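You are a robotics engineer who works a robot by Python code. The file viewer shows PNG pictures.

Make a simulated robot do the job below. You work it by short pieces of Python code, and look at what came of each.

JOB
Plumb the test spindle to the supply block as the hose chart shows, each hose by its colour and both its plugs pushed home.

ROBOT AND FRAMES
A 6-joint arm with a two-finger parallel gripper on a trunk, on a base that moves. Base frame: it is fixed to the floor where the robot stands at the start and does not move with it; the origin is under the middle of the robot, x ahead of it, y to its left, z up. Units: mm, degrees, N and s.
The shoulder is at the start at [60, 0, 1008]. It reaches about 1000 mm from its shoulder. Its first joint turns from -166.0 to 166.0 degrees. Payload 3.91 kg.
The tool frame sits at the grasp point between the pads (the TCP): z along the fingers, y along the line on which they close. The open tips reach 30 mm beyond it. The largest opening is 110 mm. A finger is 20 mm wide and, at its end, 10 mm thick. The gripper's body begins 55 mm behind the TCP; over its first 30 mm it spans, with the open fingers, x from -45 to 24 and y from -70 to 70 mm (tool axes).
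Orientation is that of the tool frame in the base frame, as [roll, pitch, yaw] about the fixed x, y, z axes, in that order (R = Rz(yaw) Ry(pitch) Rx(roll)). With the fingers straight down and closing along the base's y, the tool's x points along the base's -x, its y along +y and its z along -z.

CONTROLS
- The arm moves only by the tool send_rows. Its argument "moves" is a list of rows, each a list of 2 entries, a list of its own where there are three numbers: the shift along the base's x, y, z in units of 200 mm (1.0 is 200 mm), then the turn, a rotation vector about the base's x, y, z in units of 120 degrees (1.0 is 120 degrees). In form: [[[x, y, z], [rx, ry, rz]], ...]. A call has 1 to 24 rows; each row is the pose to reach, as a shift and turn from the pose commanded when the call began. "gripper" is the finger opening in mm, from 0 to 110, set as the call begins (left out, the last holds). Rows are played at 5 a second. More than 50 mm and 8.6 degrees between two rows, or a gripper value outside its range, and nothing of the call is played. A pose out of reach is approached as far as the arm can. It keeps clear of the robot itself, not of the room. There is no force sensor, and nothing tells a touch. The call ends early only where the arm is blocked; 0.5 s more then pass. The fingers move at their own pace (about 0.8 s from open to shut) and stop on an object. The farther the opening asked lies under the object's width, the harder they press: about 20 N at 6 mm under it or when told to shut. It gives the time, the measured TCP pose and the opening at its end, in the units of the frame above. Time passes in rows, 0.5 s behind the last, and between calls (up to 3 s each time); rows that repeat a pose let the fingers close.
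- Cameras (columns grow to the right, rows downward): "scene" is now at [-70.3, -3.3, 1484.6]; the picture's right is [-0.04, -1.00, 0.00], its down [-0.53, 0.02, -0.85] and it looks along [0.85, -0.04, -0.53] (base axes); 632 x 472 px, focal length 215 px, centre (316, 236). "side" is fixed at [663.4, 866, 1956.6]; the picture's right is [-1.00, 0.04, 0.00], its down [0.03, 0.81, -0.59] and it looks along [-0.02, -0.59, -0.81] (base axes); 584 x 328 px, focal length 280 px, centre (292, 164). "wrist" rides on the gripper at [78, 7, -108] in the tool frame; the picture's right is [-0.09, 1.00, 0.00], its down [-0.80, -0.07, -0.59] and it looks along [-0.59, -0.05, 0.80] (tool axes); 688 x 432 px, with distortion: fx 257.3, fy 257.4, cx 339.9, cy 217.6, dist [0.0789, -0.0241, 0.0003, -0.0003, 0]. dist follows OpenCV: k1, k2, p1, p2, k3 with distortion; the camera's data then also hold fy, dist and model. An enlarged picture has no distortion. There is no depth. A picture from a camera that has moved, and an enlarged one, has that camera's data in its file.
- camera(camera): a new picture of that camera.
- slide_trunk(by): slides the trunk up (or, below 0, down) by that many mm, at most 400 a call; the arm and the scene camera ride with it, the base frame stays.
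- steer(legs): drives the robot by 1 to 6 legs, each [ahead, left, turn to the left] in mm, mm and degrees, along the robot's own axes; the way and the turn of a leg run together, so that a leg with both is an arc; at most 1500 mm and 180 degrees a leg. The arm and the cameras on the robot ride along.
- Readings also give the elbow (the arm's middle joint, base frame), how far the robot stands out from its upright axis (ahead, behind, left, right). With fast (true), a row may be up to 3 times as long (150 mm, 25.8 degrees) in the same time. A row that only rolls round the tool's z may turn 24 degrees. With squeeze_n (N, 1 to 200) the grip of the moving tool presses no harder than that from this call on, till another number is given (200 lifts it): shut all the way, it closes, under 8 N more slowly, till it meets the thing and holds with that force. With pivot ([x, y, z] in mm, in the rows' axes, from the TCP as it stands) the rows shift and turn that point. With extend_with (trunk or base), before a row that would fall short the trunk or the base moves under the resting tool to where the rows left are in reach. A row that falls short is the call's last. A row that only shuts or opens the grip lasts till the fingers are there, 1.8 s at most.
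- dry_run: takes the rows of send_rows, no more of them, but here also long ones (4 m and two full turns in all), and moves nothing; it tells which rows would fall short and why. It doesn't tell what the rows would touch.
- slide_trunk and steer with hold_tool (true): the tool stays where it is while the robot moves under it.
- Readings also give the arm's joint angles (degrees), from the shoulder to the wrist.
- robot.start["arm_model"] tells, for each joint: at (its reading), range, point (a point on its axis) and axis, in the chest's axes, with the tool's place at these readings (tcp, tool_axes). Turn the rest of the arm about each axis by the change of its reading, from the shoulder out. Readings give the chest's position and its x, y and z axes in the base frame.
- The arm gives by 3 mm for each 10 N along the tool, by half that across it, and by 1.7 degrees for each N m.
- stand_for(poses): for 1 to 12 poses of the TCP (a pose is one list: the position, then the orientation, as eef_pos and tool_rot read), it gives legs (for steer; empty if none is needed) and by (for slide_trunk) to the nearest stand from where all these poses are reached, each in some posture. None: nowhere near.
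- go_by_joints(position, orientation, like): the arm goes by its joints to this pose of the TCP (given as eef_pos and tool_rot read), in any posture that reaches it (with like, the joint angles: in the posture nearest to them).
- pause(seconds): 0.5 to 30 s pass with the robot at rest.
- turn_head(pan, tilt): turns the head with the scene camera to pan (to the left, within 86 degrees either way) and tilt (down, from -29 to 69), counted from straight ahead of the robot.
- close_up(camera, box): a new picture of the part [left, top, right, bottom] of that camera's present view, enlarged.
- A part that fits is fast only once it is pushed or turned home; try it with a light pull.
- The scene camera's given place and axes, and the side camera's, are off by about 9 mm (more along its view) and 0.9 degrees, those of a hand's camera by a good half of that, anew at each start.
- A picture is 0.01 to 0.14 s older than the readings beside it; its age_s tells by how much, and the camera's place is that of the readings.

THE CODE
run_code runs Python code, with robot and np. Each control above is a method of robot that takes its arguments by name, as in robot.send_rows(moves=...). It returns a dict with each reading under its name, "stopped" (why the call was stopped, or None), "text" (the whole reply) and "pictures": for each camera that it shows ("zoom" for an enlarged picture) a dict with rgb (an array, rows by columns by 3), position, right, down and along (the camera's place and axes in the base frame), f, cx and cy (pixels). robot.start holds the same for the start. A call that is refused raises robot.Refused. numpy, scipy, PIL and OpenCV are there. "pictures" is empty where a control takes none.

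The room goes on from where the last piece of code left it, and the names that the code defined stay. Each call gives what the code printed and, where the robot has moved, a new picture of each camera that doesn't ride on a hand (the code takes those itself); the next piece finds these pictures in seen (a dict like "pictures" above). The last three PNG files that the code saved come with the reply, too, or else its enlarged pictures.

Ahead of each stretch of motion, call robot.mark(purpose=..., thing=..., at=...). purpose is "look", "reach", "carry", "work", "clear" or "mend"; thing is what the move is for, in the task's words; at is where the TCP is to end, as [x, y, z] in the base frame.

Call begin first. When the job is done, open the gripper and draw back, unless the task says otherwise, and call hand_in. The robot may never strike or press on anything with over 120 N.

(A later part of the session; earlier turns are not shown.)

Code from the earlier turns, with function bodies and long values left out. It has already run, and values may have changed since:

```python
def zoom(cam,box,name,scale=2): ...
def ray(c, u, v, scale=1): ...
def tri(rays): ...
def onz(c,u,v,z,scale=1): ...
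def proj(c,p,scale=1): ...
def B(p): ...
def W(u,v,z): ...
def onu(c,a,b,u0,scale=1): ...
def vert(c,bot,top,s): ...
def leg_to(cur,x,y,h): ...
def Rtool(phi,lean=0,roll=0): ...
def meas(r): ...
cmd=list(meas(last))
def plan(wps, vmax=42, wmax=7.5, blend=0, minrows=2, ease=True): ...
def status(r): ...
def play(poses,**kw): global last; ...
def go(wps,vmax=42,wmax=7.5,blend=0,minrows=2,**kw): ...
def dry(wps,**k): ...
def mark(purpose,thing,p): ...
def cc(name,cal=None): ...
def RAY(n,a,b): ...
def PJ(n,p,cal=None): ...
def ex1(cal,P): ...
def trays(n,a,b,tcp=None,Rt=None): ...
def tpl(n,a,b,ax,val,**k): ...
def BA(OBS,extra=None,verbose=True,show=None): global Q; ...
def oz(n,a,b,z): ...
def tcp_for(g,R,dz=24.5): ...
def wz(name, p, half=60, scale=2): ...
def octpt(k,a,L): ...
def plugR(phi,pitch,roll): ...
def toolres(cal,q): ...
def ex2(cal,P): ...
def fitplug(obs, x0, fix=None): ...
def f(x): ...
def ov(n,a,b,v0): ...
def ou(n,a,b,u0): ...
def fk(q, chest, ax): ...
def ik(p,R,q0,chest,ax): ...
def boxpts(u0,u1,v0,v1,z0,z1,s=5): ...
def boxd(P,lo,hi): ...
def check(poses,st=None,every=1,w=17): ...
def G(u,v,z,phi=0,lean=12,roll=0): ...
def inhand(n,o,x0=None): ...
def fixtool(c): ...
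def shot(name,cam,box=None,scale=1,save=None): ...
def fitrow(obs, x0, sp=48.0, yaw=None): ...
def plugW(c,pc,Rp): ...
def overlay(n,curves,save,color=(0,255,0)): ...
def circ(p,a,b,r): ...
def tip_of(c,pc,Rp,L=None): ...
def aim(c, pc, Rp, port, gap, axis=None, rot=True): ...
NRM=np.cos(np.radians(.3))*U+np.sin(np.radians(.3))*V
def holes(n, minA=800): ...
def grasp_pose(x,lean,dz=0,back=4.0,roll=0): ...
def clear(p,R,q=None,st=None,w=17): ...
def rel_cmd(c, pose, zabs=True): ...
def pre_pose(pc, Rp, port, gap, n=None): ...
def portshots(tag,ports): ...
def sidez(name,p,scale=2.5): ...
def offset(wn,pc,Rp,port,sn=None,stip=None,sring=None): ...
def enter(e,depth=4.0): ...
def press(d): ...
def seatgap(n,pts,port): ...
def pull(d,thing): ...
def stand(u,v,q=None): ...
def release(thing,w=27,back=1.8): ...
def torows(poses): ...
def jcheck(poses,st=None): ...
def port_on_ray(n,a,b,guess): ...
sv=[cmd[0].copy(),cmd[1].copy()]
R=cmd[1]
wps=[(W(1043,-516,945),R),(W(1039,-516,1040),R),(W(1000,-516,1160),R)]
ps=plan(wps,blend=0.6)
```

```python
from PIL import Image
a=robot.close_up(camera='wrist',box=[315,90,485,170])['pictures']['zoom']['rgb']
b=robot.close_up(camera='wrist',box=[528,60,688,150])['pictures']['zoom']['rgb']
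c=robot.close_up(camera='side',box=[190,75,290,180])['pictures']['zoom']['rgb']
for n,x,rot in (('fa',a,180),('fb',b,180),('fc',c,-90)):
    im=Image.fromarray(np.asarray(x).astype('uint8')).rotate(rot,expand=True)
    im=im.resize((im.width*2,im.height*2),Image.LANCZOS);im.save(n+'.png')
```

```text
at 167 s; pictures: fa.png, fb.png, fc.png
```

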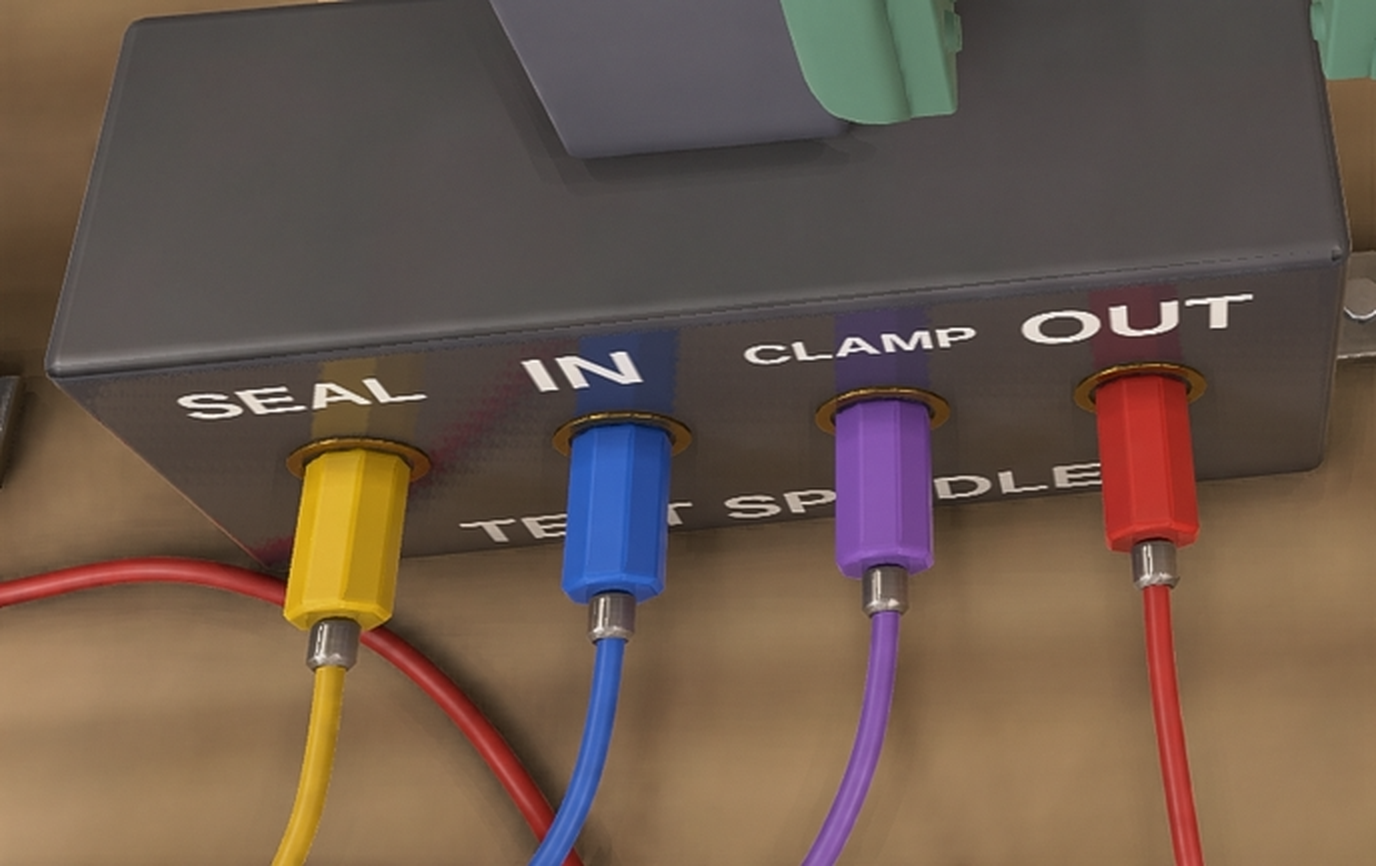

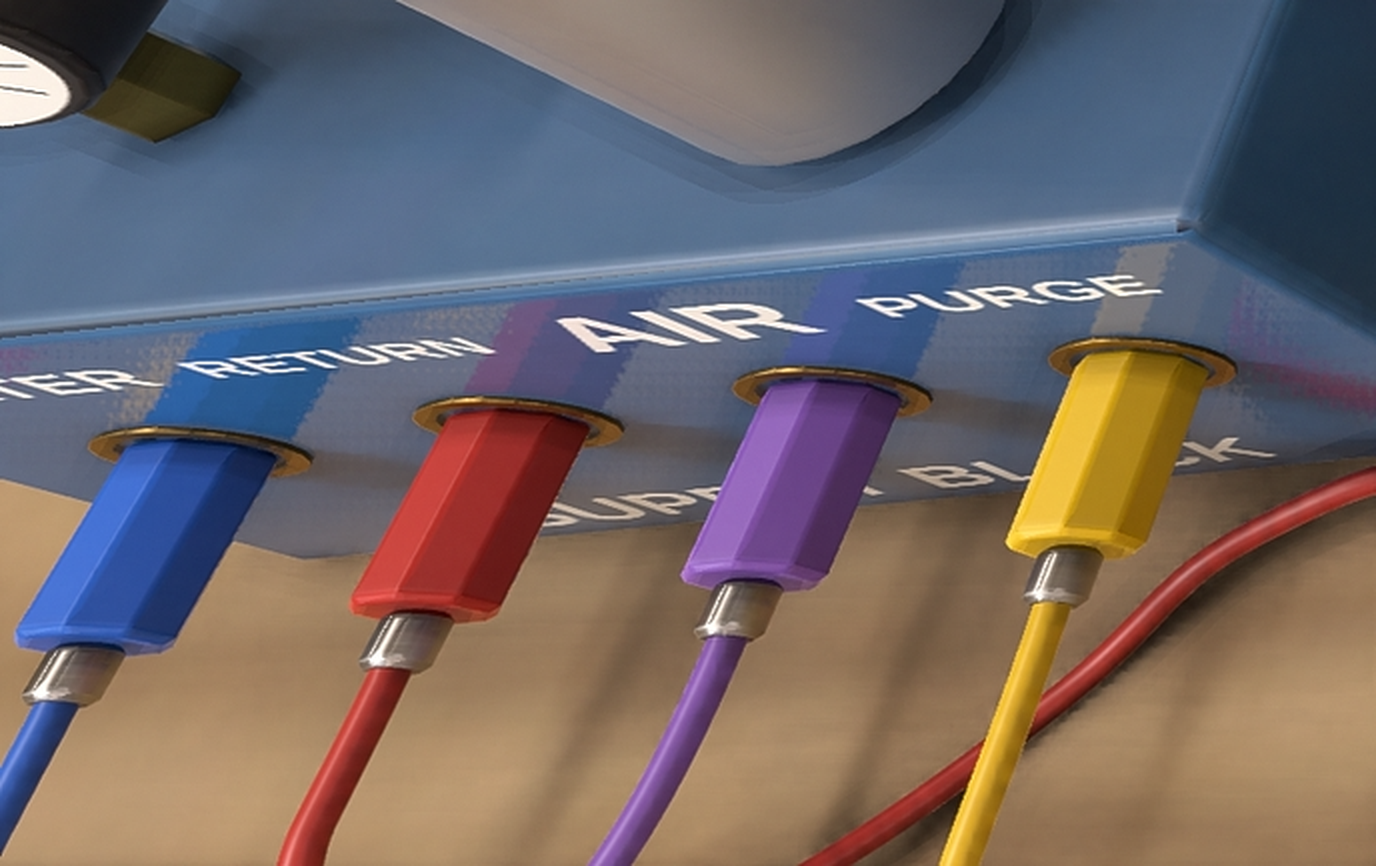

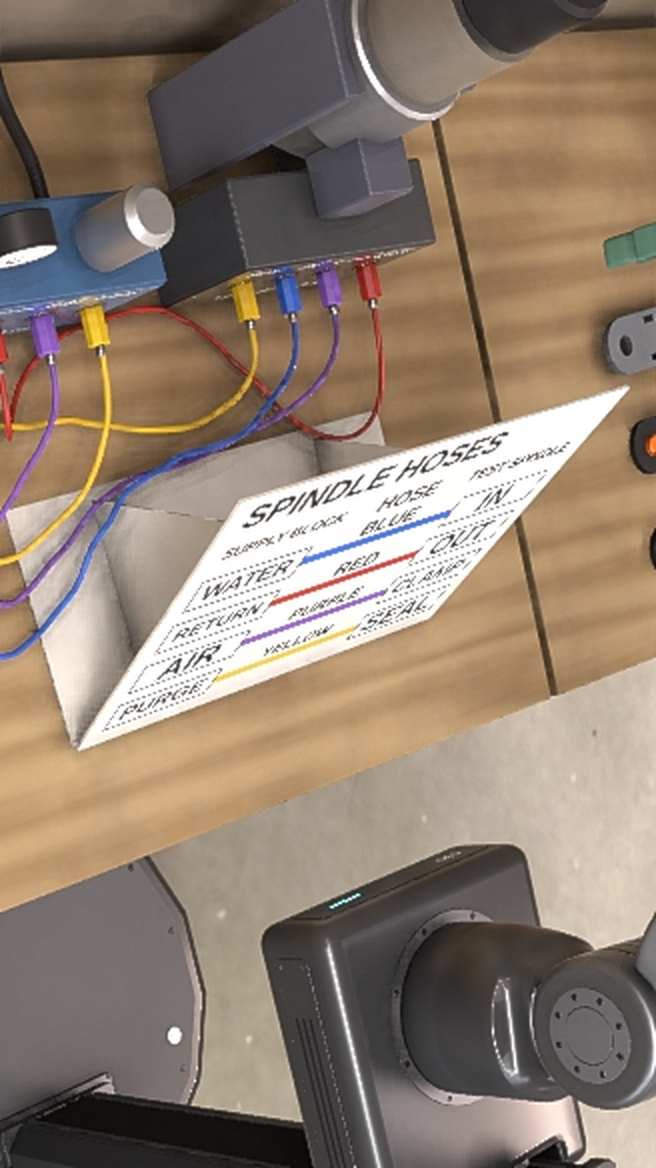

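Request:
hand_in()

```text
Handed in.
```

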